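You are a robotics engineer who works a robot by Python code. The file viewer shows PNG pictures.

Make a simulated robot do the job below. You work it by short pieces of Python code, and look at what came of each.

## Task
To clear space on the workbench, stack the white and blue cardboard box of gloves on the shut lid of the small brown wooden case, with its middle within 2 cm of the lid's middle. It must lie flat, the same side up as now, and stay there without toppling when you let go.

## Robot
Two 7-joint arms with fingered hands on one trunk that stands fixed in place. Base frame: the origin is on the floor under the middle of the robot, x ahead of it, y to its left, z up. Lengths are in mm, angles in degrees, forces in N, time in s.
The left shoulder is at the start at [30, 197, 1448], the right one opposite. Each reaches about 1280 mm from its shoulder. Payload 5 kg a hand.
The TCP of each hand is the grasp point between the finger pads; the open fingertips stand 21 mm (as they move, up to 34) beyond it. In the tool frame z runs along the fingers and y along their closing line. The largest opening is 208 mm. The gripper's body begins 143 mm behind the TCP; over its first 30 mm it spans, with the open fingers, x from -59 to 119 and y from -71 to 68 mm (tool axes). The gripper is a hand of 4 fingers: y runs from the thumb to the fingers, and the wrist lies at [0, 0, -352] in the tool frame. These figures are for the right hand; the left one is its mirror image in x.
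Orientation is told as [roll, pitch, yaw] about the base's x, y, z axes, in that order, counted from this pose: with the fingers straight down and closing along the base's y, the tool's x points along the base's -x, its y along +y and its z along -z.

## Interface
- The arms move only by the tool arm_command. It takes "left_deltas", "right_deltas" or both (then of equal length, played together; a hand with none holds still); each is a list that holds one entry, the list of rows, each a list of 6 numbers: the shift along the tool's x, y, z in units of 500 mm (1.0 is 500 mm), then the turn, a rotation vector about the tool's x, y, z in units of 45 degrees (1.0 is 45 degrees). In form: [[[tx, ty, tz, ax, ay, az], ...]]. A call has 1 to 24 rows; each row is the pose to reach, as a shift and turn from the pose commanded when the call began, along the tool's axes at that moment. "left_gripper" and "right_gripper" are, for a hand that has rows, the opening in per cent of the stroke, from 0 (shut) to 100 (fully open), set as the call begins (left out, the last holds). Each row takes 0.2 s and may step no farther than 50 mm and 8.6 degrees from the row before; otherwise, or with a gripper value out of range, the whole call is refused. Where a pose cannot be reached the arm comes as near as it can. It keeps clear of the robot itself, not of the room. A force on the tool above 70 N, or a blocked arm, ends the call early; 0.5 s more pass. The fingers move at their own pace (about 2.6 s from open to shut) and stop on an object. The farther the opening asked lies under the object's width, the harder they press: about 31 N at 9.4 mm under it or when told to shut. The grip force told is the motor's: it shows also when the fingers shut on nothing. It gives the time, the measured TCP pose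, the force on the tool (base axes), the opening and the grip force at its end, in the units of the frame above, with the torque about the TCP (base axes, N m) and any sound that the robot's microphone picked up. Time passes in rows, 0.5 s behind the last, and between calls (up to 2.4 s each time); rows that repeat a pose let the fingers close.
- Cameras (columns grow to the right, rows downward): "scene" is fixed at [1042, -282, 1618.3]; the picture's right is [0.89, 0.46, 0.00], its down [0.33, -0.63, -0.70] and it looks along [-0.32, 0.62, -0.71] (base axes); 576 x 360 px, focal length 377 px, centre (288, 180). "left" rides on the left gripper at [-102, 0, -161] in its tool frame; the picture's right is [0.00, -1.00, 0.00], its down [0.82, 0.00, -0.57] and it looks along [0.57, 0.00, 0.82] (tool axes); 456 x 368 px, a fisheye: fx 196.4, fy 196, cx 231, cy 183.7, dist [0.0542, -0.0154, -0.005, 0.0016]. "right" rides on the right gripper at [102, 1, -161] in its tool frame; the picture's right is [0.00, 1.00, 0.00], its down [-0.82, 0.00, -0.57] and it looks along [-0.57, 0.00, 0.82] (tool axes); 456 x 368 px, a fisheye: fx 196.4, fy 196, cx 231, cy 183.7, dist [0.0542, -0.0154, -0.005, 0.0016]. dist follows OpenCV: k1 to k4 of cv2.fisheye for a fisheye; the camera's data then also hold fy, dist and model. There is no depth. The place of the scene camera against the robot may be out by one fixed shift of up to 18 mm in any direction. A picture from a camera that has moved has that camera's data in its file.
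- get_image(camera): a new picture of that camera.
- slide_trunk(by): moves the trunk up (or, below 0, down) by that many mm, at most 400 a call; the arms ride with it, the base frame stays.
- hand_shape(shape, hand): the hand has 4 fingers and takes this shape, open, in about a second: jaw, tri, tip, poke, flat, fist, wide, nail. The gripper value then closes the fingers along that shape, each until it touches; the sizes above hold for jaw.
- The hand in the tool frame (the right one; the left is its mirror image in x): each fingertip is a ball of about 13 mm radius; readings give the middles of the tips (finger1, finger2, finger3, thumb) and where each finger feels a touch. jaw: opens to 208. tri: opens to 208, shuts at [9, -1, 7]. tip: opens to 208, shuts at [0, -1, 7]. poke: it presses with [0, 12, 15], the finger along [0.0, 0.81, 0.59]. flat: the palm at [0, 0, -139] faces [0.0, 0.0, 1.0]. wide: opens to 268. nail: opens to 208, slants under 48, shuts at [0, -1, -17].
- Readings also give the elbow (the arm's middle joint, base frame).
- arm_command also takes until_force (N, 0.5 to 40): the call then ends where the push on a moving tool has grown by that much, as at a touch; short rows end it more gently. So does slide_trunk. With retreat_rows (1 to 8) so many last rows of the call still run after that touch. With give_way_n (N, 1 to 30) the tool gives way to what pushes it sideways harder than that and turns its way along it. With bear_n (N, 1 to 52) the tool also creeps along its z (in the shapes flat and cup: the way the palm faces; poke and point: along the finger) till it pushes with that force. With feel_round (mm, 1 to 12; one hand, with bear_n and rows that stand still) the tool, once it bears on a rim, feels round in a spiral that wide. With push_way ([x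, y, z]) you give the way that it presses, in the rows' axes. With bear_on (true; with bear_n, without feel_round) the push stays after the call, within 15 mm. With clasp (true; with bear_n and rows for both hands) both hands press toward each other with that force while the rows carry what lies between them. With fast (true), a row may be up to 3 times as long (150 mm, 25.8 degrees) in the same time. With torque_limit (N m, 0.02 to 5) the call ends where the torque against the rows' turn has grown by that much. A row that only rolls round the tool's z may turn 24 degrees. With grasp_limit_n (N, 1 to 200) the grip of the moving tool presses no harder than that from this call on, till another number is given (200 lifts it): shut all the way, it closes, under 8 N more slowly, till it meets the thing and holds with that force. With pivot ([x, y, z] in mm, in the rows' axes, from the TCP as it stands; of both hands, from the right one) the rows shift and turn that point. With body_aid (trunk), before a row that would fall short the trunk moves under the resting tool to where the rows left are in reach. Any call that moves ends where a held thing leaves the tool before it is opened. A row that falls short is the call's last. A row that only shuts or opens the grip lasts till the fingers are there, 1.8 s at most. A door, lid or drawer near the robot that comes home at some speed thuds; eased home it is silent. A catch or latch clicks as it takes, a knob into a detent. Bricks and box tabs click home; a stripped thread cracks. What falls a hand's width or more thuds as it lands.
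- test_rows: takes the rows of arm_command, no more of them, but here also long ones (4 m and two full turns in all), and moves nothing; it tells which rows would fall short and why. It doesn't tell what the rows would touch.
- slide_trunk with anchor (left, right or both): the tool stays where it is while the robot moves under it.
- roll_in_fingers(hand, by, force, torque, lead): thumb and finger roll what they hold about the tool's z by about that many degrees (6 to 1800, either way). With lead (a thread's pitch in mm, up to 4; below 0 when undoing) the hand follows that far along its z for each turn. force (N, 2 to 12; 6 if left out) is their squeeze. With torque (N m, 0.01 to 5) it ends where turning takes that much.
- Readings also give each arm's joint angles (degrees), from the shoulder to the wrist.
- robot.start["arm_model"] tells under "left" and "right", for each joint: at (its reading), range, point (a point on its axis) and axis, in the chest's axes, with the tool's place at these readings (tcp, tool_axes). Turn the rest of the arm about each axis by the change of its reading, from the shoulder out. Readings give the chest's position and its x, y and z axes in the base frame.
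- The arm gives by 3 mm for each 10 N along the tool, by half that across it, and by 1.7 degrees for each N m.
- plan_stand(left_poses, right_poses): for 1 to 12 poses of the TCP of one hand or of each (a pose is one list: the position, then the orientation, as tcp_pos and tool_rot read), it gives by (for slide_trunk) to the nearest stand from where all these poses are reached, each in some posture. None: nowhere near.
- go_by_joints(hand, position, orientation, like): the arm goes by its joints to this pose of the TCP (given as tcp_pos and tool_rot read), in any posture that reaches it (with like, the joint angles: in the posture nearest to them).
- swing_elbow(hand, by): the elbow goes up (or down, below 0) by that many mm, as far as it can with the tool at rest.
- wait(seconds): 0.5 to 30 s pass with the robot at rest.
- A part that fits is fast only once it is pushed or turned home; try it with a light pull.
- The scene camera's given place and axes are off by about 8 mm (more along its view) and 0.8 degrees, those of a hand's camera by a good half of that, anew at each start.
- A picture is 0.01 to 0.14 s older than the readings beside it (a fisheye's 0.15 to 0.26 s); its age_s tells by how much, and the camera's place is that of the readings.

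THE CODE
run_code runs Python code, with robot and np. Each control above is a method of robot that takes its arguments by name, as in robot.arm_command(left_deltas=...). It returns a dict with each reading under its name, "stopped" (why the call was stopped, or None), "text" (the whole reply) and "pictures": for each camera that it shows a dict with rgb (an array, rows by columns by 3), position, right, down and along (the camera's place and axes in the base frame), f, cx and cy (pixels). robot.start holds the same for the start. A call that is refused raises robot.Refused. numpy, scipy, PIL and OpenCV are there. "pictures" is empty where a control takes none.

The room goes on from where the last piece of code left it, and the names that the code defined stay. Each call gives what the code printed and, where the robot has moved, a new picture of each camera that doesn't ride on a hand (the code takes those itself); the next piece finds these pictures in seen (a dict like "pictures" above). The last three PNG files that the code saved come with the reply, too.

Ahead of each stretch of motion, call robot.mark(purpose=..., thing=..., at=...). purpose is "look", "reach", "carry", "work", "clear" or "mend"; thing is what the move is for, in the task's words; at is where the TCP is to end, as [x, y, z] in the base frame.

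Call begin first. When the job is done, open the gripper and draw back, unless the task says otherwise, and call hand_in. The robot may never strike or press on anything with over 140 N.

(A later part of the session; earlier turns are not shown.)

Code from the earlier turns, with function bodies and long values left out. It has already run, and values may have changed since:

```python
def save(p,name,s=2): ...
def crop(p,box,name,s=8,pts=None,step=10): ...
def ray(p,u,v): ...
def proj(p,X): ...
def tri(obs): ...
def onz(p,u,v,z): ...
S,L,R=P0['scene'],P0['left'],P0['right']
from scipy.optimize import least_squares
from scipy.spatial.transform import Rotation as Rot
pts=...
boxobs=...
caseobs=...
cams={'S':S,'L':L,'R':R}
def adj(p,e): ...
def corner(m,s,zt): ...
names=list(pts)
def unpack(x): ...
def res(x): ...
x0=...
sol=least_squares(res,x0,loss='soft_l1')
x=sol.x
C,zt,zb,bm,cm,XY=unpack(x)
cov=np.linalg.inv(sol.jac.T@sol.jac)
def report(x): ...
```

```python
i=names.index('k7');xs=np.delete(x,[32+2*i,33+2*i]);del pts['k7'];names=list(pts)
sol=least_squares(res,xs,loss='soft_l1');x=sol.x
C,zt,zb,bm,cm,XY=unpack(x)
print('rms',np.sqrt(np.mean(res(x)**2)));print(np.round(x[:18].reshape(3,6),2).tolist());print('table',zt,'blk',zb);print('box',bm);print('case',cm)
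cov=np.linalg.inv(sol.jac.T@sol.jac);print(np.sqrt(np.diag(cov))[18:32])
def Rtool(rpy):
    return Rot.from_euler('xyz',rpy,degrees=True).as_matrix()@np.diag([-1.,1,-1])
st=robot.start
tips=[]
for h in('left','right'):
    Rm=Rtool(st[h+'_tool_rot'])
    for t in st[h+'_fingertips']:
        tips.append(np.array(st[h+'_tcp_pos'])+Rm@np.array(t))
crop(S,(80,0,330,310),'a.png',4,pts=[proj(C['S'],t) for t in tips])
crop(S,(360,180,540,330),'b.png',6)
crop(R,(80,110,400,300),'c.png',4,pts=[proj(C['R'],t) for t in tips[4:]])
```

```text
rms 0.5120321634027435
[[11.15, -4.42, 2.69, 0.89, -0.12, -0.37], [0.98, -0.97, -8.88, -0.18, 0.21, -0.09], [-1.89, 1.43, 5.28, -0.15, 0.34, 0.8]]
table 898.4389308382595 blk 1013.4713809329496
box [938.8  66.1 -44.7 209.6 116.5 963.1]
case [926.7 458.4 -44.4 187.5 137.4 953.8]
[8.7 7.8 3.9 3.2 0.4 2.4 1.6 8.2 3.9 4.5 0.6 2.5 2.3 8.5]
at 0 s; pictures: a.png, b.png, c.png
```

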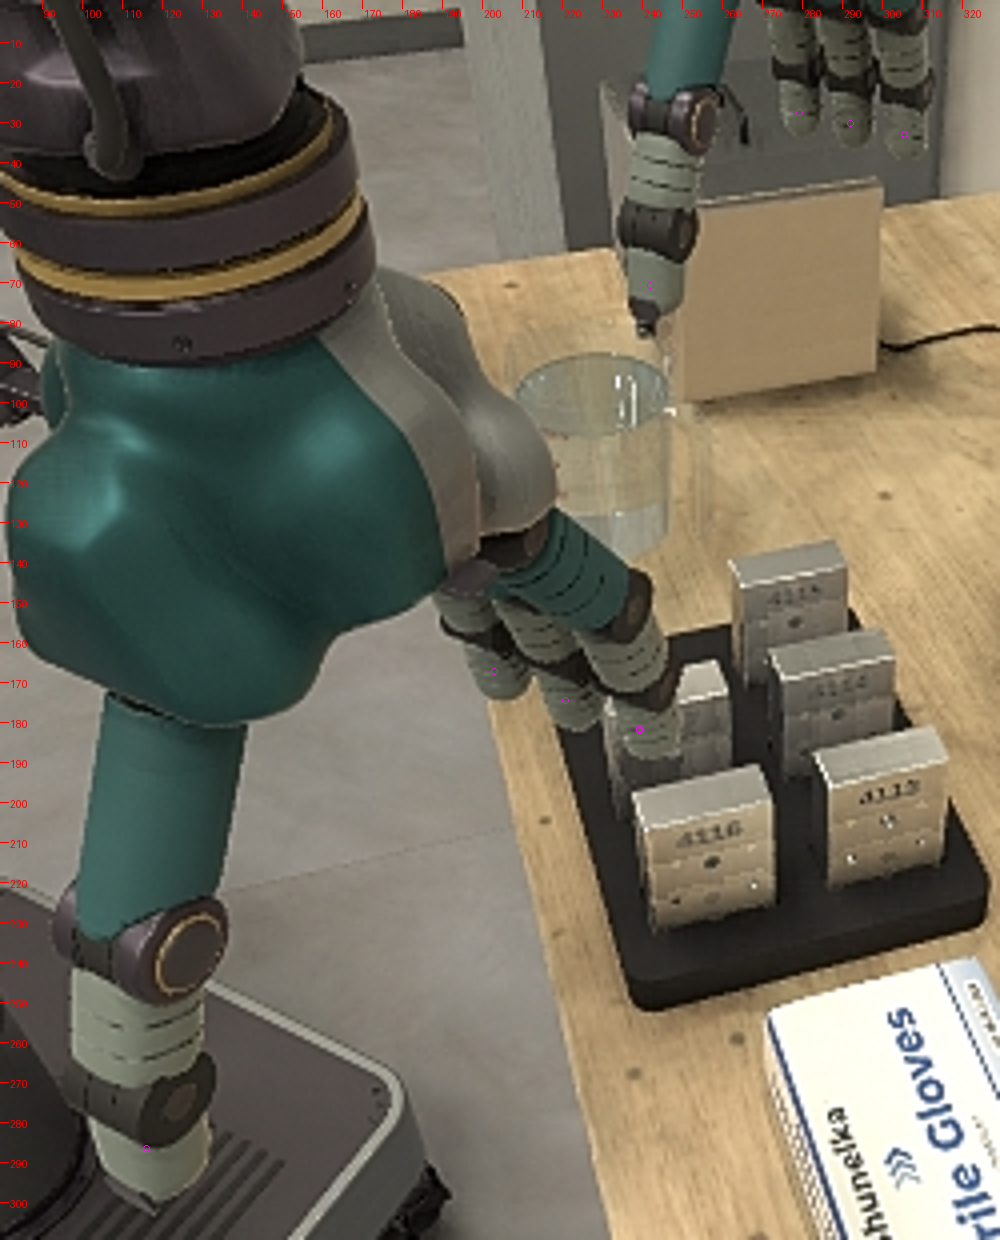

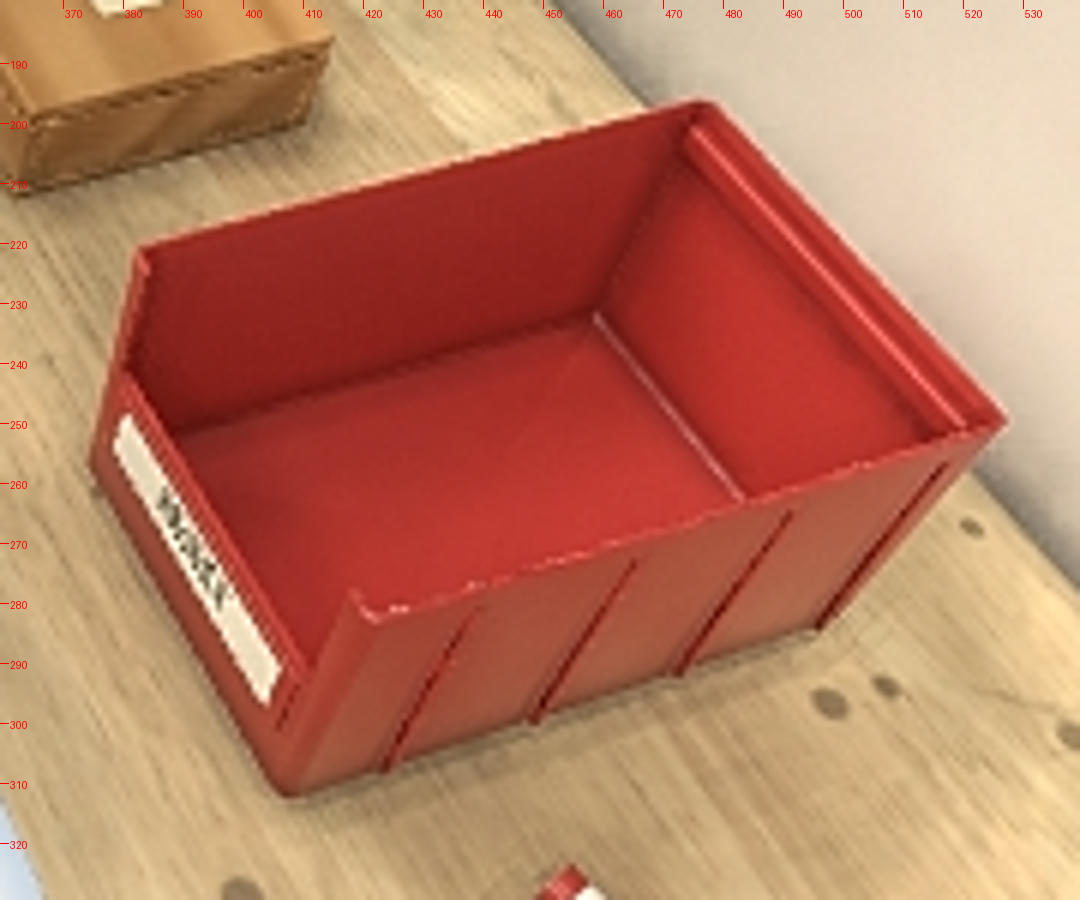

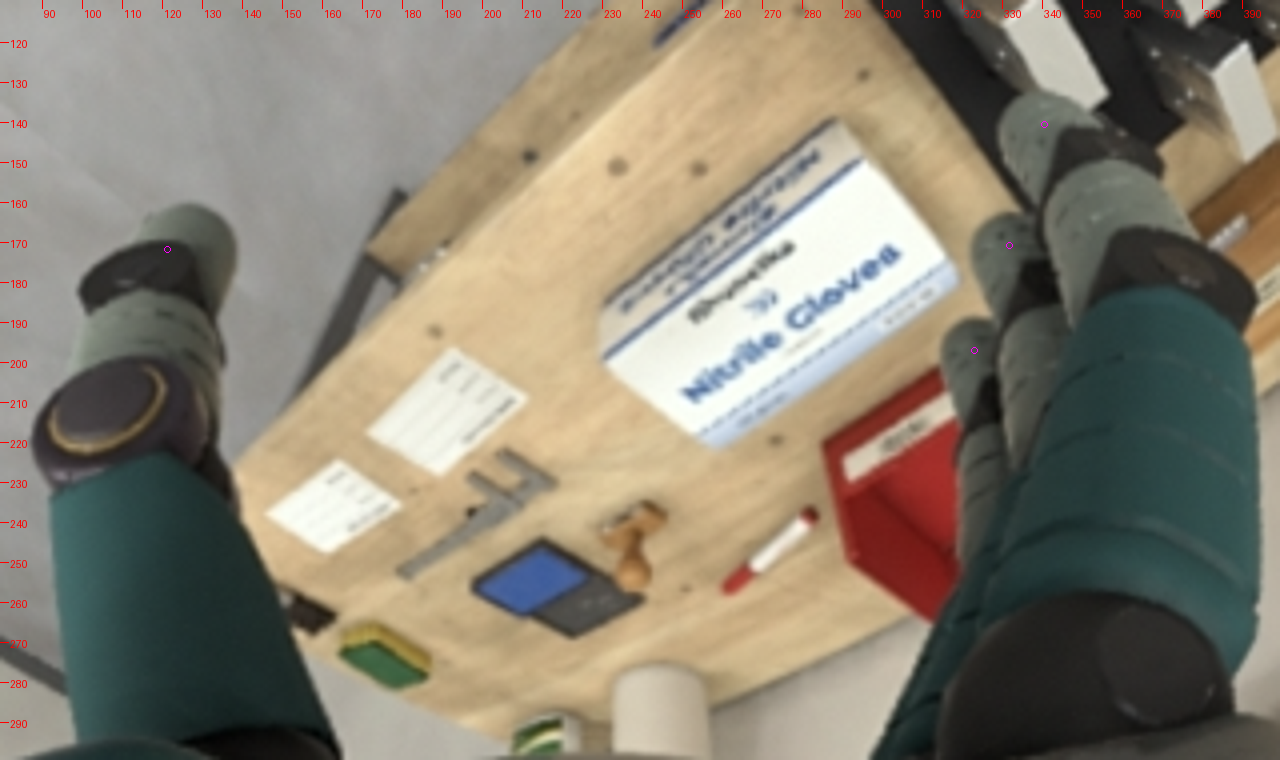

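```python
a=np.radians(-44.6);U=np.array([np.cos(a),np.sin(a),0]);V=np.array([-U[1],U[0],0])
def b(X): return np.array([X@U,X@V,X[2]])
Sc=C['S']
print('box',b(np.r_[bm[:2],bm[5]]),'case',b(np.r_[cm[:2],cm[5]]))
for n,uv in {'bin fl':(374.5,257),'bin fr':(407,312),'bin br':(496,284.5),'wall1':(460,189),'wall2':(530,268),'cup':(361,124),'tray':(241,252),'tray2':(325,231),'edge':(225,290)}.items(): print(n,b(onz(Sc,*uv,zt)))
for z in(990,1000,1010,1020,1030):print(z,b(onz(Sc,382.5,220.5,z)),b(onz(Sc,421.5,283.5,z)),b(onz(Sc,527.5,249.5,z)),b(onz(Sc,477,196,z)))
for n,xy in zip(names,XY):
    if n[:2] in('13','14','15'):print(n,b(np.r_[xy,zb]))
for h in('left','right'): print(h,b(np.array(st[h+'_tcp_pos'])))
for yaw in(-44.6,135.4):
  for h in('left','right'):
    poses=[[bm[0],bm[1],935,0,0,yaw],[bm[0],bm[1],1100,0,0,yaw],[cm[0],cm[1],1100,0,0,yaw],[cm[0],cm[1],990,0,0,yaw]]
    r=robot.plan_stand(**{h+'_poses':poses});print(h,yaw,r['text'])
```

```text
box [622.  706.3 963.1] case [338.  977.1 953.8]
bin fl [558.2 878.3 898.4]
bin fr [695.6 879.6 898.4]
bin br [ 700.6 1093.4  898.4]
wall1 [ 437.  1195.9  898.4]
wall2 [ 690.5 1193.3  898.4]
cup [  94.8 1072.   898.4]
tray [452.2 594.9 898.4]
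tray2 [455.7 799.7 898.4]
edge [534.4 541.2 898.4]
990 [530.4 894.5 990. ] [687.4 891.2 990. ] [ 687.3 1137.2  990. ] [ 532.9 1135.6  990. ]
1000 [ 537.1  888.8 1000. ] [ 691.5  885.6 1000. ] [ 691.5 1127.7 1000. ] [ 539.6 1126.1 1000. ]
1010 [ 543.8  883.1 1010. ] [ 695.7  880.  1010. ] [ 695.7 1118.1 1010. ] [ 546.2 1116.6 1010. ]
1020 [ 550.4  877.4 1020. ] [ 699.9  874.3 1020. ] [ 699.9 1108.6 1020. ] [ 552.8 1107.1 1020. ]
1030 [ 557.1  871.7 1030. ] [ 704.1  868.7 1030. ] [ 704.1 1099.1 1030. ] [ 559.4 1097.6 1030. ]
13fn [ 419.9  714.2 1013.5]
13ff [ 392.8  713.4 1013.5]
13bf [ 392.4  784.1 1013.5]
13bn [ 420.6  783.9 1013.5]
14fn [ 331.2  714.5 1013.5]
14ff [ 302.6  714.  1013.5]
14bf [ 303.4  785.1 1013.5]
14bn [ 331.4  784.7 1013.5]
15fn [ 242.   715.  1013.5]
15ff [ 212.8  714.7 1013.5]
15bf [ 213.4  785.6 1013.5]
15bn [ 241.2  785.8 1013.5]
left [ 144.8  761.8 1225.4]
right [ 569.5  492.5 1191.5]
left -44.6 by: None
right -44.6 by: None
left 135.4 by: None
right 135.4 by: None
at 0 s; pictures: scene
```

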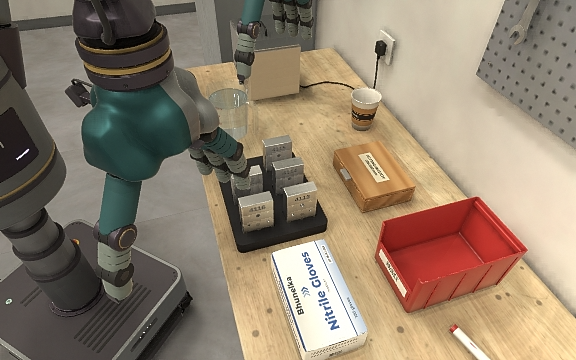

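```python
def Rg(tilt,yaw=-44.6):
    return Rot.from_euler('z',yaw,degrees=True).as_matrix()@Rot.from_euler('y',-tilt,degrees=True).as_matrix()@np.diag([-1.,1,-1])
def rpy(Rm): return Rot.from_matrix(Rm@np.diag([-1.,1,-1])).as_euler('xyz',degrees=True)
print(Rg(20),rpy(Rg(20)))
def row(p0,R0,p,Rm):
    return [*(R0.T@(np.array(p)-p0)/500),*(Rot.from_matrix(R0.T@Rm).as_rotvec(degrees=True)/45)]
pL=np.array(st['left_tcp_pos']);RL=Rtool(st['left_tool_rot'])
for t in(8,12,16,20,25):
    P=[[bm[0],bm[1],1080],[bm[0],bm[1],935],[bm[0],bm[1],1090],[cm[0],cm[1],1090],[cm[0],cm[1],990],[cm[0],cm[1],1120]]
    r=robot.plan_stand(left_poses=[[*p,*rpy(Rg(t))] for p in P]);print(t,r['text'])
    r=robot.test_rows(left_deltas=[[[float(v) for v in row(pL,RL,p,Rg(t))] for p in P]]);print(r['text'])
```

```text
[[-0.7  0.7  0.2]
 [ 0.7  0.7 -0.2]
 [-0.3  0.  -0.9]] [  0.  -20.  -44.6]
8 by: None
every row is in reach
left fingertips at the last pose, as now bent (base frame): [[1035.0, 514.0, 1121.0], [1009.0, 539.0, 1116.0], [983.0, 565.0, 1111.0], [842.0, 371.0, 1118.0]]
12 by: None
every row is in reach
left fingertips at the last pose, as now bent (base frame): [[1035.0, 514.0, 1124.0], [1009.0, 539.0, 1116.0], [983.0, 564.0, 1109.0], [842.0, 371.0, 1118.0]]
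16 by: None
every row is in reach
left fingertips at the last pose, as now bent (base frame): [[1035.0, 514.0, 1127.0], [1009.0, 539.0, 1116.0], [984.0, 564.0, 1106.0], [843.0, 370.0, 1118.0]]
20 by: None
every row is in reach
left fingertips at the last pose, as now bent (base frame): [[1035.0, 514.0, 1129.0], [1010.0, 538.0, 1117.0], [985.0, 563.0, 1104.0], [843.0, 370.0, 1118.0]]
25 by: -100.0
every row is in reach
left fingertips at the last pose, as now bent (base frame): [[1034.0, 514.0, 1132.0], [1010.0, 538.0, 1117.0], [986.0, 561.0, 1101.0], [843.0, 370.0, 1118.0]]
at 0 s; pictures: scene
```

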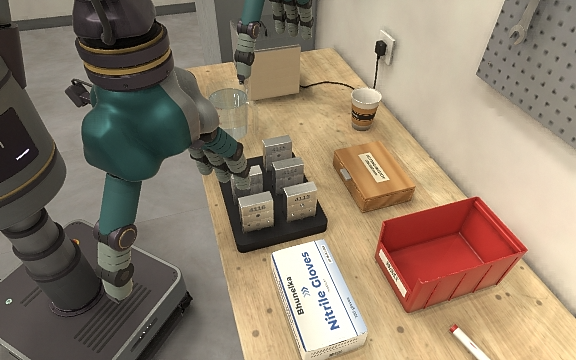

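```python
AM=robot.start['arm_model']
cp=np.array(st['chest position']);cA=np.array(st['chest axes']).T
def fk(h,q,cp=cp):
    m=AM[h];T=np.eye(4);P=[]
    for i in range(7):
        P.append((T@np.r_[m['point'][i],1])[:3])
        ax=np.array(m['axis'][i]);ax/=np.linalg.norm(ax);Rm=Rot.from_rotvec(ax*np.radians(q[i]-m['at'][i])).as_matrix()
        Ti=np.eye(4);Ti[:3,:3]=Rm;Ti[:3,3]=np.array(m['point'][i])-Rm@m['point'][i];T=T@Ti
    p=(T@np.r_[m['tcp'],1])[:3];Rm=T[:3,:3]@np.array(m['tool_axes']).T
    return cp+cA@p,cA@Rm,[cp+cA@k for k in P]
def ik(h,p,Rm,q0,cp=cp):
    rg=np.array(AM[h]['range'])
    def f(q):
        a,B,_=fk(h,q,cp);return np.r_[a-p,5*Rot.from_matrix(B@Rm.T).as_rotvec(degrees=True),0.02*(q-q0)]
    s=least_squares(f,q0,bounds=(rg[:,0],rg[:,1]));return s.x,np.linalg.norm(s.fun[:6])
print(fk('left',st['left_joint angles'])[0])
for t in(8,12,16,20,25):
    q=np.array(st['left_joint angles']);print('tilt',t)
    for p in [[bm[0],bm[1],1080],[bm[0],bm[1],935],[bm[0],bm[1],1090],[cm[0],cm[1],1090],[cm[0],cm[1],990],[cm[0],cm[1],1120]]:
        q,e=ik('left',np.array(p),Rg(t),q);k=fk('left',q)[2];print(np.round(p),q,round(e,1),'elbow',k[3],'sw',round(np.linalg.norm(k[5]-k[1])))
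```

```text
[ 632.5  438.2 1230.7]
tilt 8
[ 939.   66. 1080.] [ -5.7  70.9  -0.5  46.6 -16.8  59.1  58.1] 0.0 elbow [ 494.1  193.  1571.6] sw 879
[939.  66. 935.] [ -2.5  82.8  -0.9  40.  -17.2  53.2  56.7] 0.0 elbow [ 509.7  182.9 1470.2] sw 894
[ 939.   66. 1090.] [ -5.9  70.3  -0.5  46.7 -16.8  59.8  58.2] 0.0 elbow [ 492.6  193.4 1577. ] sw 879
[ 927.  458. 1090.] [ 18.6  69.8   2.1  29.7 -14.6  70.9  30. ] 0.0 elbow [ 470.3  376.6 1513.9] sw 911
[927. 458. 990.] [ 20.6  78.5   2.2  24.  -14.7  67.6  28.5] 0.0 elbow [ 477.6  370.5 1440.5] sw 918
[ 927.  458. 1120.] [ 18.   68.1   2.2  29.5 -14.6  72.9  30.2] 0.0 elbow [ 468.1  375.7 1528.8] sw 912
tilt 12
[ 939.   66. 1080.] [ -3.8  67.6   1.4  53.5 -17.   52.3  57.8] 0.0 elbow [ 487.7  215.6 1592.2] sw 860
[939.  66. 935.] [ -0.7  79.3   1.   47.7 -17.6  45.8  56.3] 0.0 elbow [ 508.1  206.  1493.5] sw 876
[ 939.   66. 1090.] [ -4.   66.9   1.5  53.6 -17.   52.9  57.9] 0.0 elbow [ 485.9  216.1 1597.6] sw 860
[ 927.  458. 1090.] [ 21.1  66.5   5.3  36.4 -14.   65.7  28.9] 0.0 elbow [ 456.8  398.7 1534.5] sw 901
[927. 458. 990.] [ 22.9  74.5   5.3  32.2 -14.1  61.7  27.3] 0.0 elbow [ 466.8  395.3 1466.6] sw 908
[ 927.  458. 1120.] [ 20.5  64.7   5.4  36.4 -14.   67.6  29.3] 0.0 elbow [ 453.9  397.7 1549.9] sw 901
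tilt 16
[ 939.   66. 1080.] [ -1.6  64.9   3.5  59.3 -17.1  46.   57.1] 0.0 elbow [ 481.4  238.  1606.6] sw 842
[939.  66. 935.] [  1.5  76.6   3.   53.8 -17.9  39.3  55.3] 0.0 elbow [ 505.4  228.9 1508.6] sw 860
[ 939.   66. 1090.] [ -1.8  64.2   3.7  59.4 -17.2  46.7  57.2] 0.0 elbow [ 479.3  238.5 1612. ] sw 842
[ 927.  458. 1090.] [ 23.9  64.2   8.7  41.4 -13.3  61.5  27.4] 0.0 elbow [ 443.4  419.9 1546.6] sw 891
[927. 458. 990.] [ 25.7  72.1   8.6  37.5 -13.6  57.3  25.5] 0.0 elbow [ 455.1  417.7 1480.1] sw 899
[ 927.  458. 1120.] [ 23.3  62.3   8.8  41.4 -13.3  63.3  27.9] 0.0 elbow [ 439.9  418.7 1562.4] sw 891
tilt 20
[ 939.   66. 1080.] [  0.9  62.8   5.9  64.3 -17.3  40.1  56.1] 0.0 elbow [ 475.2  260.6 1616.1] sw 825
[939.  66. 935.] [  4.   74.7   5.4  58.8 -18.3  33.4  53.9] 0.0 elbow [ 502.   252.2 1517.6] sw 844
[ 939.   66. 1090.] [  0.8  62.1   6.   64.4 -17.4  40.8  56.3] 0.0 elbow [ 473.   261.1 1621.6] sw 825
[ 927.  458. 1090.] [ 27.1  62.6  12.5  45.3 -12.8  57.8  25.6] 0.0 elbow [ 429.8  440.8 1552.8] sw 882
[927. 458. 990.] [ 28.7  70.5  12.4  41.5 -13.1  53.7  23.3] 0.0 elbow [ 442.6  439.2 1486.4] sw 891
[ 927.  458. 1120.] [ 26.5  60.7  12.6  45.5 -12.7  59.6  26.2] 0.0 elbow [ 426.   439.5 1569. ] sw 882
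tilt 25
[ 939.   66. 1080.] [  4.6  60.9   9.4  69.7 -17.8  33.3  54.5] 0.0 elbow [ 467.8  289.9 1621.6] sw 805
[939.  66. 935.] [  7.7  73.    8.9  64.  -19.   26.6  51.7] 0.0 elbow [ 496.7  282.8 1521.4] sw 826
[ 939.   66. 1090.] [  4.5  60.1   9.6  69.8 -17.8  33.9  54.7] 0.0 elbow [ 465.4  290.5 1627.2] sw 804
[ 927.  458. 1090.] [ 31.4  61.4  17.9  49.2 -12.4  54.   23.1] 0.0 elbow [ 412.3  467.1 1553.6] sw 872
[927. 458. 990.] [ 32.8  69.5  17.7  45.3 -12.8  50.2  20.3] 0.0 elbow [ 425.8  465.6 1486.5] sw 883
[ 927.  458. 1120.] [ 30.9  59.4  18.   49.5 -12.3  55.7  23.9] 0.0 elbow [ 408.2  465.7 1570.3] sw 872
at 0 s; pictures: none, as the robot has not moved
```

```python
from scipy.spatial.transform import Slerp
def pose(r,h): return np.array(r[h+'_tcp_pos'],float),Rtool(r[h+'_tool_rot'])
def ease(t): t=np.clip(t,0,1);return t*t*(3-2*t)
def mkrows(p0,R0,Ps,Rs):
    rows=[[float(v) for v in row(p0,R0,p,Rm)] for p,Rm in zip(Ps,Rs)]
    A=np.vstack([np.zeros(6),rows]);d=np.diff(A,axis=0)
    print('n',len(rows),'max step',np.linalg.norm(d[:,:3],axis=1).max()*500,np.linalg.norm(d[:,3:],axis=1).max()*45)
    return [rows]
def bez(cs,t):
    cs=[np.array(c,float) for c in cs]
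    while len(cs)>1: cs=[(1-t)*p+t*q for p,q in zip(cs[:-1],cs[1:])]
    return cs[0]
RG=Rg(14)
pre=np.array([bm[0],bm[1],1060])-8*U
n=18;ts=[ease((i+1)/n) for i in range(n)]
sl=Slerp([0,1],Rot.from_matrix([RL,RG]))
mid=pre+np.array([0,0,130])-60*U+20*V
Ps=[bez([pL,(pL+mid)/2+[0,0,10],mid,pre],t) for t in ts];Rs=[sl(t).as_matrix() for t in ts]
lrows=mkrows(pL,RL,Ps,Rs)
pR,RR=pose(st,'right');gR=pR+[-90,-120,0]
rrows=mkrows(pR,RR,[pR+(gR-pR)*ease((i+1)/10) for i in range(n)],[RR]*n)
for p in Ps[::2]:print(b(p))
tr=robot.test_rows(left_deltas=lrows,right_deltas=rrows);print(tr['text'])
if 'every row is in reach' in tr['text']:
    robot.mark(purpose='reach',thing='white and blue cardboard box of gloves',at=[float(v) for v in pre])
    r=robot.arm_command(left_deltas=lrows,right_deltas=rrows,left_gripper=78);print(r['text'])
    cmdL=(pre,RG)
    P1={c:robot.get_image(camera=c)['pictures'][c] for c in('left','right','scene')}
    save(P1['left'],'a.png',3);save(P1['right'],'b.png',2)
```

```text
n 18 max step 45.665701772493996 3.8719676709939885
n 18 max step 22.200000000000042 0.0
[ 150.3  761.3 1225.2]
[ 190.2  757.8 1223.3]
[ 259.6  751.7 1218.4]
[ 345.6  743.8 1207.7]
[ 433.6  734.9 1188.6]
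[ 510.   725.8 1159.5]
[ 565.6  717.4 1123.2]
[ 598.4  710.7 1087.2]
[ 612.4  706.8 1063.5]
every row is in reach
left fingertips at the last pose, as now bent (base frame): [[1041.0, 127.0, 1065.0], [1016.0, 152.0, 1056.0], [990.0, 177.0, 1047.0], [849.0, -16.0, 1057.0]]
right fingertips at the last pose, as now bent (base frame): [[623.0, -53.0, 1184.0], [660.0, -53.0, 1184.0], [697.0, -53.0, 1184.0], [660.0, -288.0, 1187.0]]
clock: 4.7
left_tcp_pos: [931.5, 70.2, 1065.8]
left_tool_rot: [0.2, -14.1, -44.5]
left_wrist_force: [0.5, 0.5, -0.1]
left_ft_torque: [0.01, 0.02, 0.01]
left_grip_width: 161.7
left_grip_force: 0.0
left_shape: jaw
left_fingertips: [[-36.4, 94.3, 8.8], [-0.1, 93.9, 8.8], [37.8, 94.5, 8.5], [-0.3, -96.6, 5.9]]
left_joint angles: [-2.2, 64.8, 2.7, 60.8, -18.4, 46.0, 58.6]
left_elbow: [480.3, 235.0, 1605.6]
right_tcp_pos: [658.8, -168.8, 1192.6]
right_tool_rot: [0.0, 0.1, 0.0]
right_wrist_force: [-0.2, 0.2, 0.1]
right_ft_torque: [0.03, -0.01, 0.01]
right_grip_width: 208.0
right_grip_force: 0.2
right_shape: jaw
right_fingertips: [[36.7, 116.4, 9.0], [0.2, 116.3, 9.2], [-36.6, 115.6, 8.6], [-0.7, -118.3, 5.4]]
right_joint angles: [0.1, 32.7, 7.6, 104.6, -32.3, 49.8, -61.0]
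right_elbow: [324.3, -325.0, 1804.0]
left joints allow a turn about the tool's z of: [250.0, -140.0]
right joints allow a turn about the tool's z of: [300.0, -130.0]
trunk travel left (down, up): [-300.0, 190.0]
chest position: [6.7, 0.2, 1446.1]
chest axes: [[1.0, 0.0, -0.0046], [0.0, 1.0, 0.0002], [0.0046, -0.0002, 1.0]]
at 5 s; pictures: scene, a.png, b.png
```

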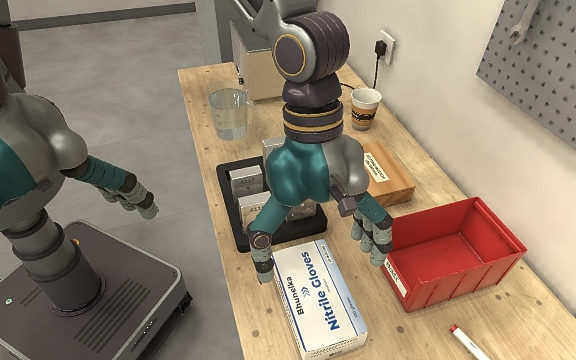

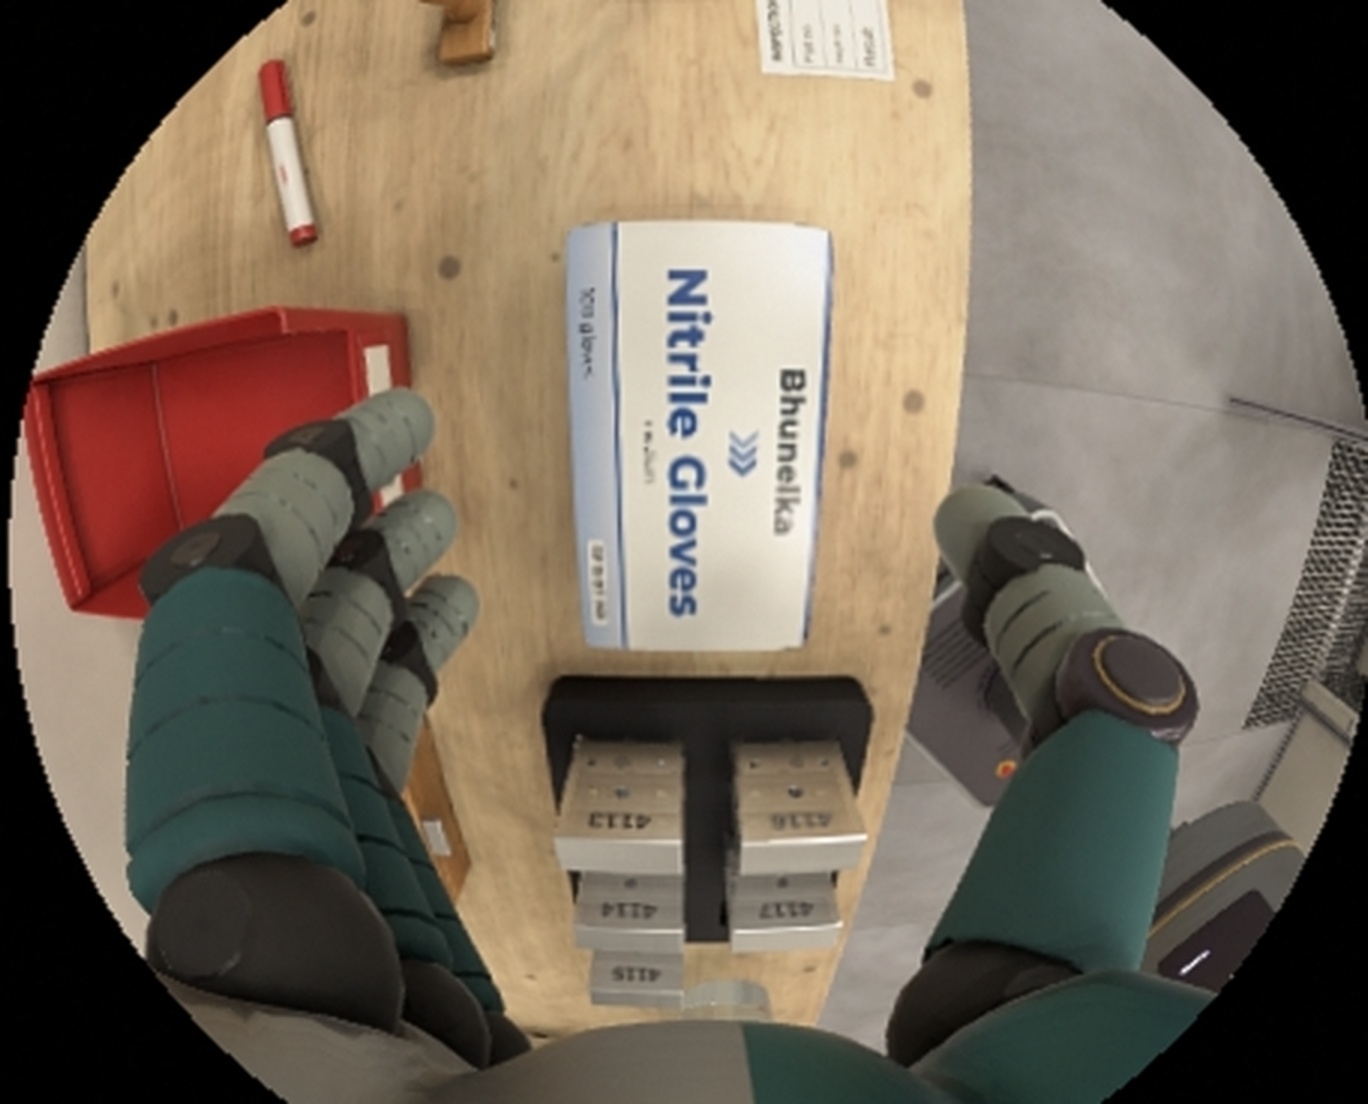

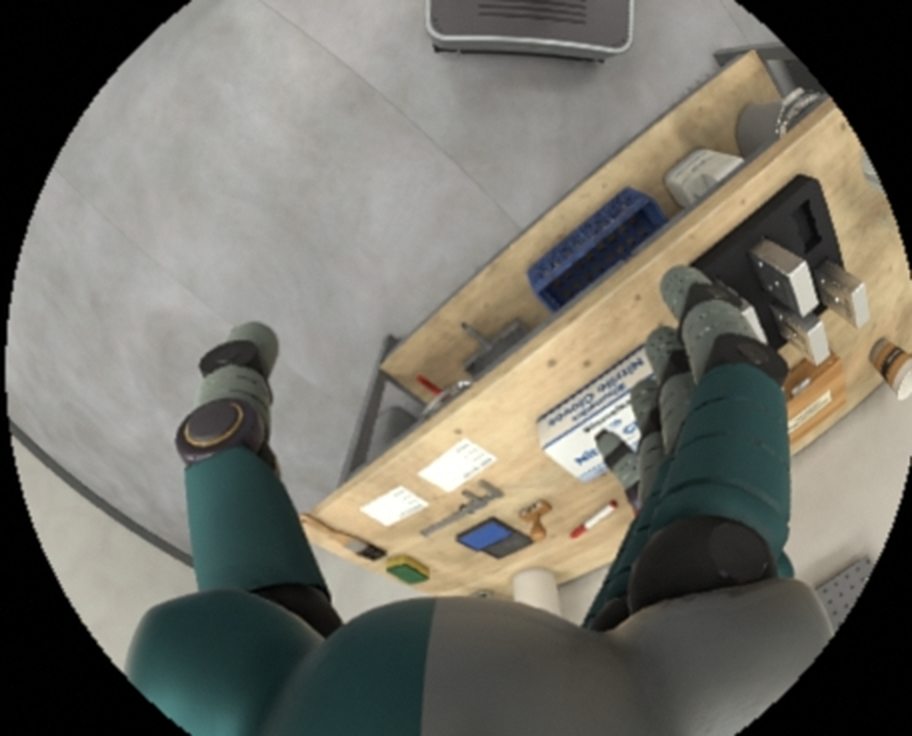

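```python
L1=P1['left'];r1=r
def toolerr(p,p0,e):
    # carry error e (given in base axes at picture p0) to picture p of the same camera
    A0=np.array([p0['right'],p0['down'],p0['along']]).T;A=np.array([p['right'],p['down'],p['along']]).T
    M=A@np.linalg.inv(A0);return adj(p,np.r_[M@e[:3],M@e[3:]])
L1c=toolerr(L1,L,x[6:12])
pp=[proj(L1c,corner(bm,(i,j,1),zt)) for i in(-1,1) for j in(-1,1)]
print(pp)
kp=[proj(L1c,[*xy,{'blk':zb,'tab':zt,'lid':cm[5]}[pts[n][0]]]) for n,xy in zip(names,XY)]
crop(L1,(140,60,320,150),'a.png',7,pts=pp+kp)
crop(L1,(170,140,320,230),'b.png',8,pts=pp+kp)
crop(L1,(130,230,310,345),'c.png',7,pts=pp+kp)
```

```text
[array([263.6, 215.4]), array([191.6, 214.8]), array([271.6,  76.2]), array([184.7,  76. ])]
at 5 s; pictures: a.png, b.png, c.png
```

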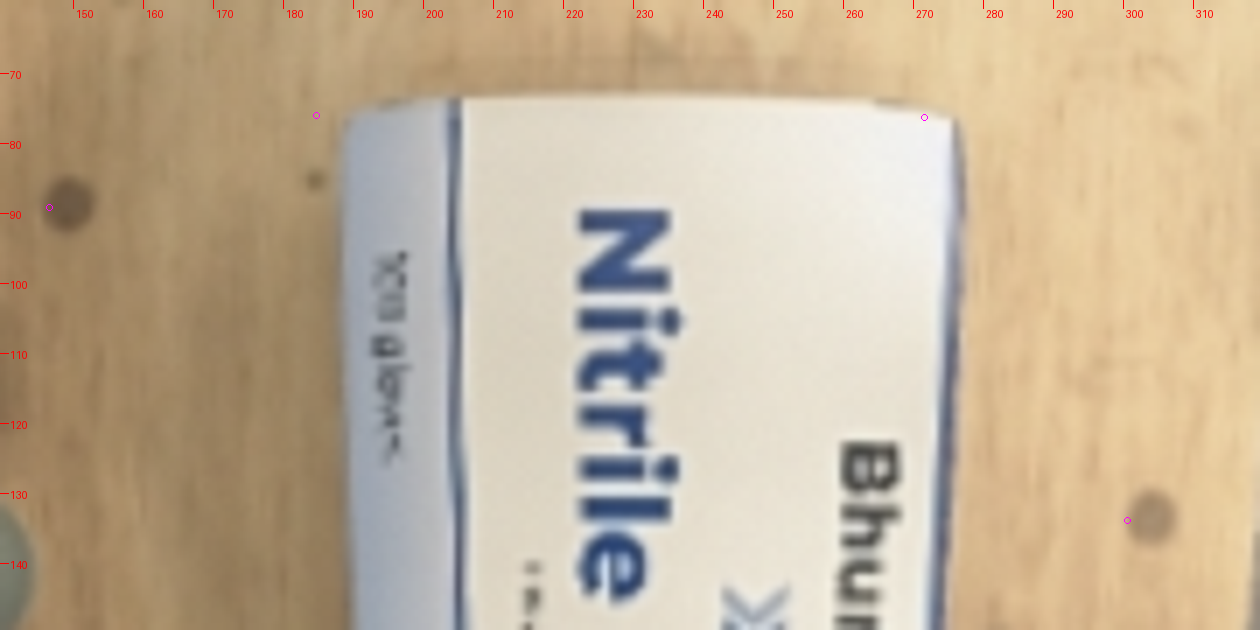

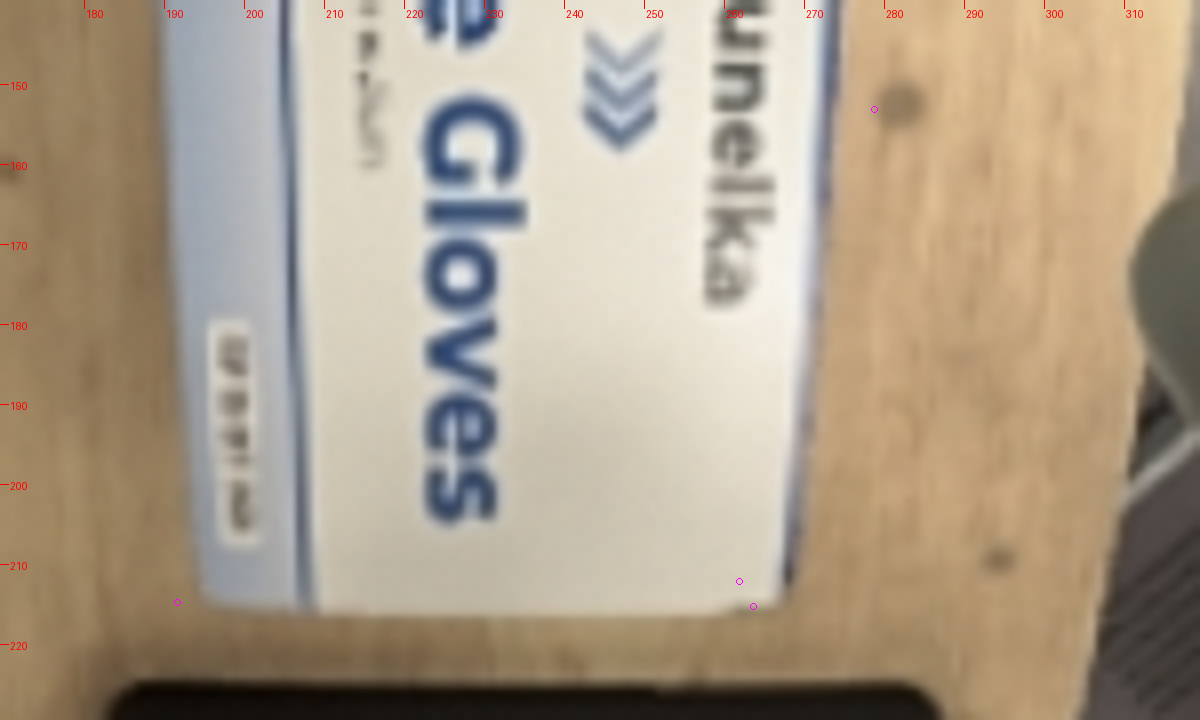

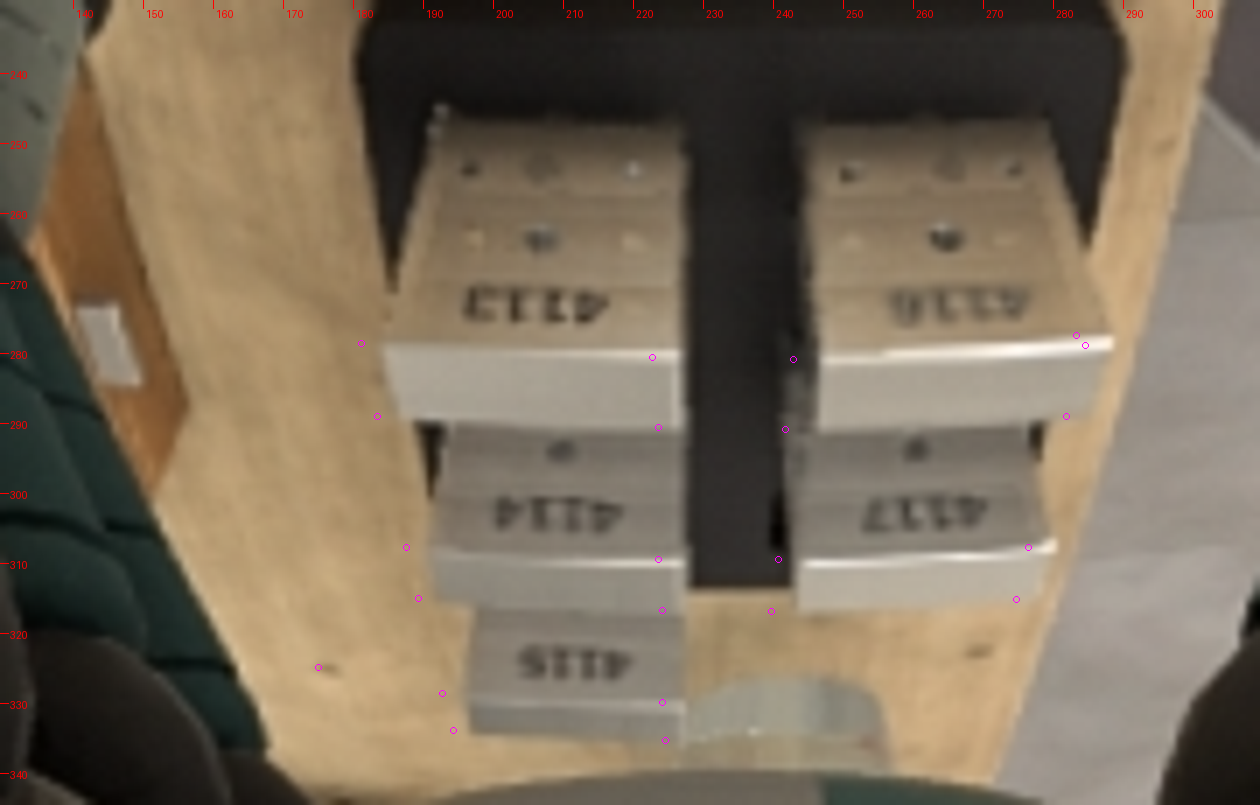

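```python
for n_,uv in {'k2':(282,152.5),'k3':(304,133.4),'k4':(149.3,88.6),'k6':(176.3,325),
 '13bn':(184.2,278.3),'13fn':(226.8,280),'13bf':(186.5,289.3),'13ff':(227.2,290.8),
 '16bn':(246.4,280.5),'16fn':(288.7,278.3),'16bf':(245.6,290.8),'16ff':(285.5,288.8),
 '14bn':(191,308),'14fn':(227.3,309.8),'14bf':(192.7,315.5),'Xbn':(243.8,310),'Xfn':(280.5,307.5),'Xbf':(243.3,316.8),'Xff':(278,315),
 '15bn':(196,328.8),'15bf':(197.2,334.2)}.items(): pts[n_][1]['L1']=uv
boxobs[0][1]['L1']=(268.3,215.7);boxobs[1][1]['L1']=(194.7,215.3);boxobs[2][1]['L1']=(188.5,75.8);boxobs[3][1]['L1']=(276.7,76.2)
caseobs[4][1]['L1']=(141.3,236.5);caseobs[6][1]['L1']=(156.5,287.5)
views={'S':(S,'S'),'L':(L,'L'),'R':(R,'R'),'L1':(L1,'L')}
def unpack(x):
    E={'S':x[0:6],'L':x[6:12],'R':x[12:18]};nP=2*len(names);ev=x[32+nP:].reshape(-1,6)
    C={};j=0
    for k,(p,c) in views.items():
        q=toolerr(p,cams[c],E[c])
        if c!='S': q=adj(q,ev[j]);j+=1
        C[k]=q
    return C,x[18],x[19],x[20:26],x[26:32],x[32:32+nP].reshape(-1,2)
_res=res
def res2(x):
    ev=x[32+2*len(names):].reshape(-1,6)
    return np.r_[_res(x),(ev[:,:3]/2).ravel(),(ev[:,3:]/0.15).ravel()]
x=np.r_[x[:32+2*len(names)],np.zeros(18)]
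sol=least_squares(res2,x,loss='soft_l1');x=sol.x
C,zt,zb,bm,cm,XY=unpack(x)
print('rms',np.sqrt(np.mean(res2(x)**2)));print(np.round(x[:18].reshape(3,6),2).tolist(),np.round(x[-18:].reshape(3,6),2).tolist());print('table',zt,'blk',zb);print('box',bm);print('case',cm)
cov=np.linalg.inv(sol.jac.T@sol.jac);print(np.sqrt(np.diag(cov))[18:32])
print(b(np.r_[bm[:2],bm[5]]),b(np.r_[cm[:2],cm[5]]),b(np.array(r1['left_tcp_pos'])))
p1,R1=pose(r1,'left');tips=[p1+R1@np.array(t) for t in r1['left_fingertips']]
crop(L1,(60,60,400,260),'a.png',4,pts=[proj(C['L1'],t) for t in tips]+[proj(C['L1'],corner(bm,(i,j,1),zt)) for i in(-1,1) for j in(-1,1)])
crop(P1['scene'],(230,190,420,300),'b.png',6,pts=[proj(C['S'],t) for t in tips])
```

```text
rms 0.5962289737707421
[[6.6, -5.73, 2.84, 0.95, -0.13, -0.54], [-0.58, 0.2, -6.69, -0.23, 0.18, -0.33], [-3.63, 0.76, 5.46, -0.13, 0.28, 0.6]] [[0.08, -1.38, -0.67, -0.04, 0.04, 0.03], [-1.2, 0.33, 1.44, -0.02, 0.04, 0.06], [0.78, 1.16, -0.67, 0.01, -0.02, -0.08]]
table 900.9796156405256 blk 1015.3443755893945
box [935.5  65.  -45.  209.1 117.  965.8]
case [924.6 457.1 -44.8 186.4 137.6 955.8]
[8.1 7.3 3.3 2.9 0.4 2.1 1.3 7.6 3.9 4.6 0.5 2.3 2.3 8. ]
[620.4 703.1 965.8] [337.4 974.6 955.8] [ 614.   704.  1065.8]
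at 5 s; pictures: a.png, b.png
```

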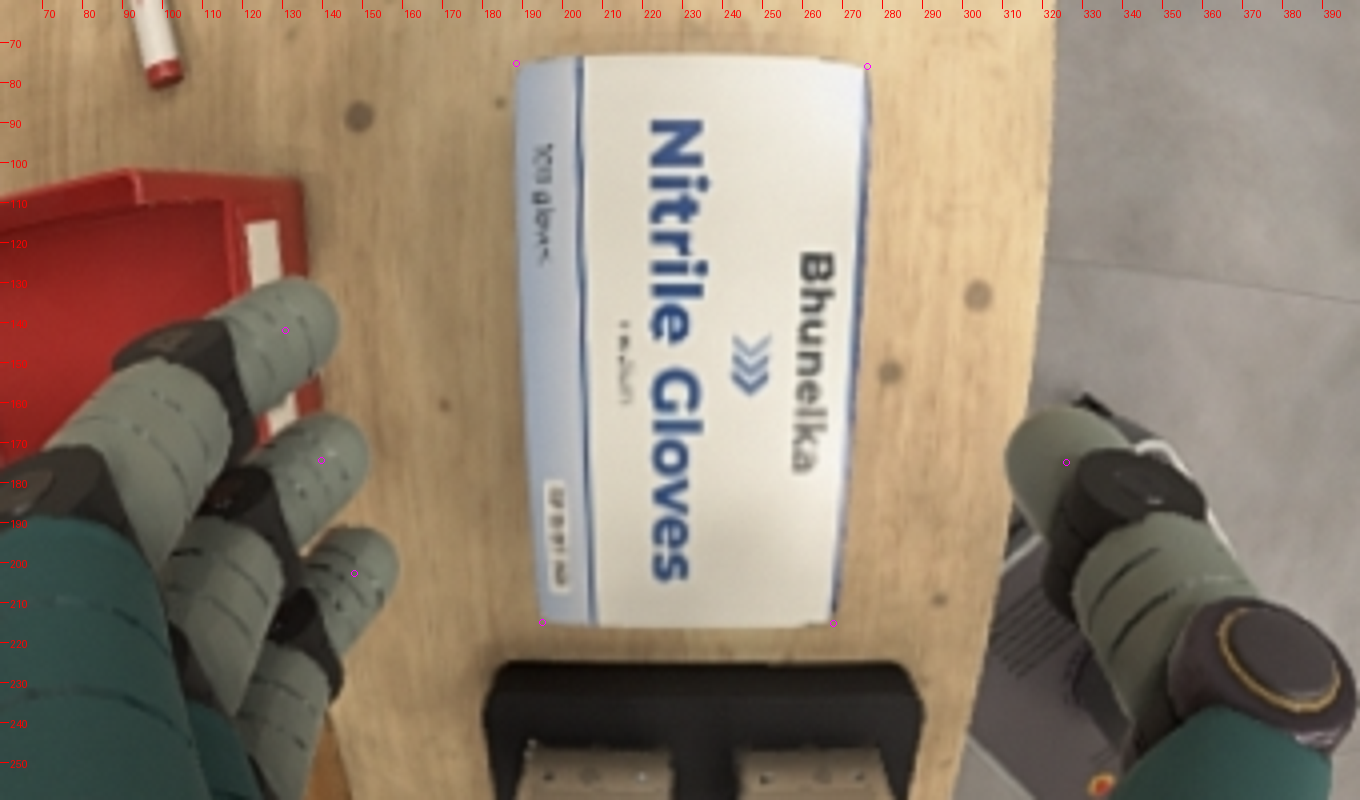

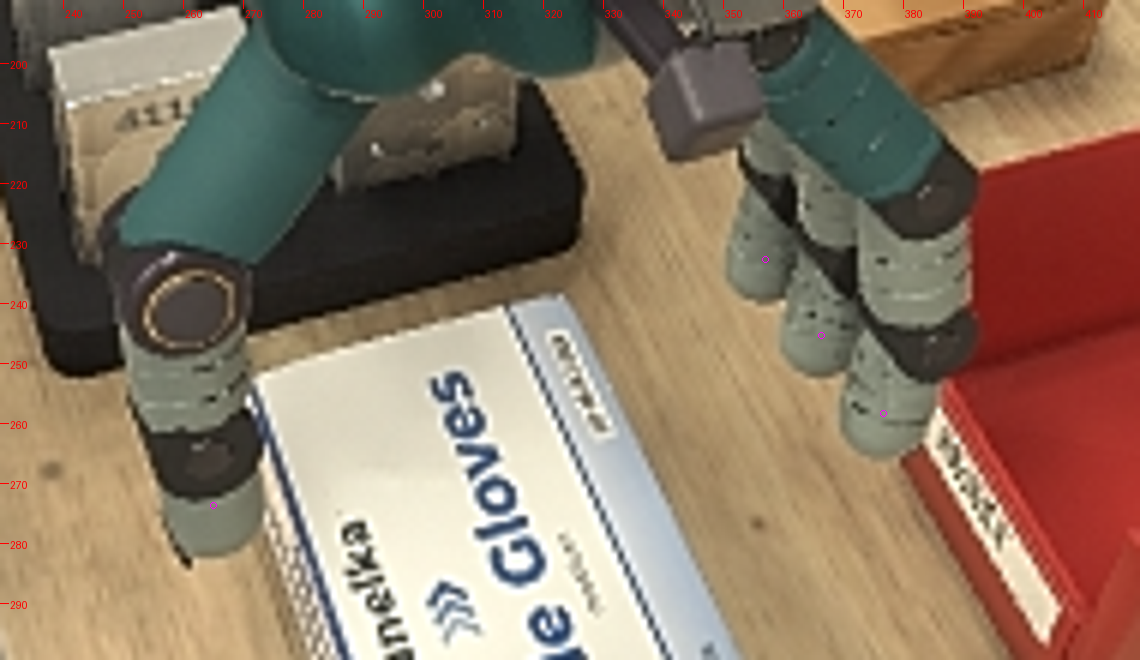

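```python
g=np.r_[bm[:2],946.]-2*U+1*V
RG=Rg(14,-44.9)
n=8;sl=Slerp([0,1],Rot.from_matrix([R1,RG]));ts=[ease((i+1)/n) for i in range(n)]
rows=mkrows(p1,R1,[p1+(g-p1)*t for t in ts],[sl(t).as_matrix() for t in ts])
robot.mark(purpose='reach',thing='white and blue cardboard box of gloves',at=[float(v) for v in g])
r=robot.arm_command(left_deltas=rows)
def show(r):
    print(r['stopped']);print('\n'.join(l for l in r['text'].split('\n') if not l.startswith(('right','chest','trunk'))))
show(r)
if r['stopped'] is None and np.linalg.norm(r['left_wrist_force'])<4 and np.linalg.norm(np.array(r['left_tcp_pos'])-g)<6:
    r=robot.arm_command(left_deltas=[[[0,0,0,0,0,0]]],left_gripper=40,grasp_limit_n=22);show(r)
r2=r
P2={c:robot.get_image(camera=c)['pictures'][c] for c in('left','right','scene')}
save(P2['left'],'a.png',2);crop(P2['scene'],(220,170,420,360),'b.png',5)
```

```text
n 8 max step 22.009935561724415 0.09158416812096208
None
clock: 6.8
left_tcp_pos: [933.4, 67.8, 967.5]
left_tool_rot: [-6.6, -14.6, -44.1]
left_wrist_force: [0.0, 5.7, 39.2]
left_ft_torque: [-2.65, 2.72, -0.35]
left_grip_width: 164.1
left_grip_force: 0.1
left_shape: jaw
left_fingertips: [[-36.4, 94.3, 8.8], [-0.1, 93.9, 8.8], [37.8, 94.5, 8.5], [0.3, -100.6, 4.2]]
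left_touch: [-, -, -, [2.5, -96.6, 14.7]]
left_joint angles: [3.4, 76.7, 6.8, 47.6, -14.9, 50.6, 50.8]
left_elbow: [503.4, 240.8, 1503.9]
left joints allow a turn about the tool's z of: [240.0, -140.0]
at 7 s; pictures: scene, a.png, b.png
```

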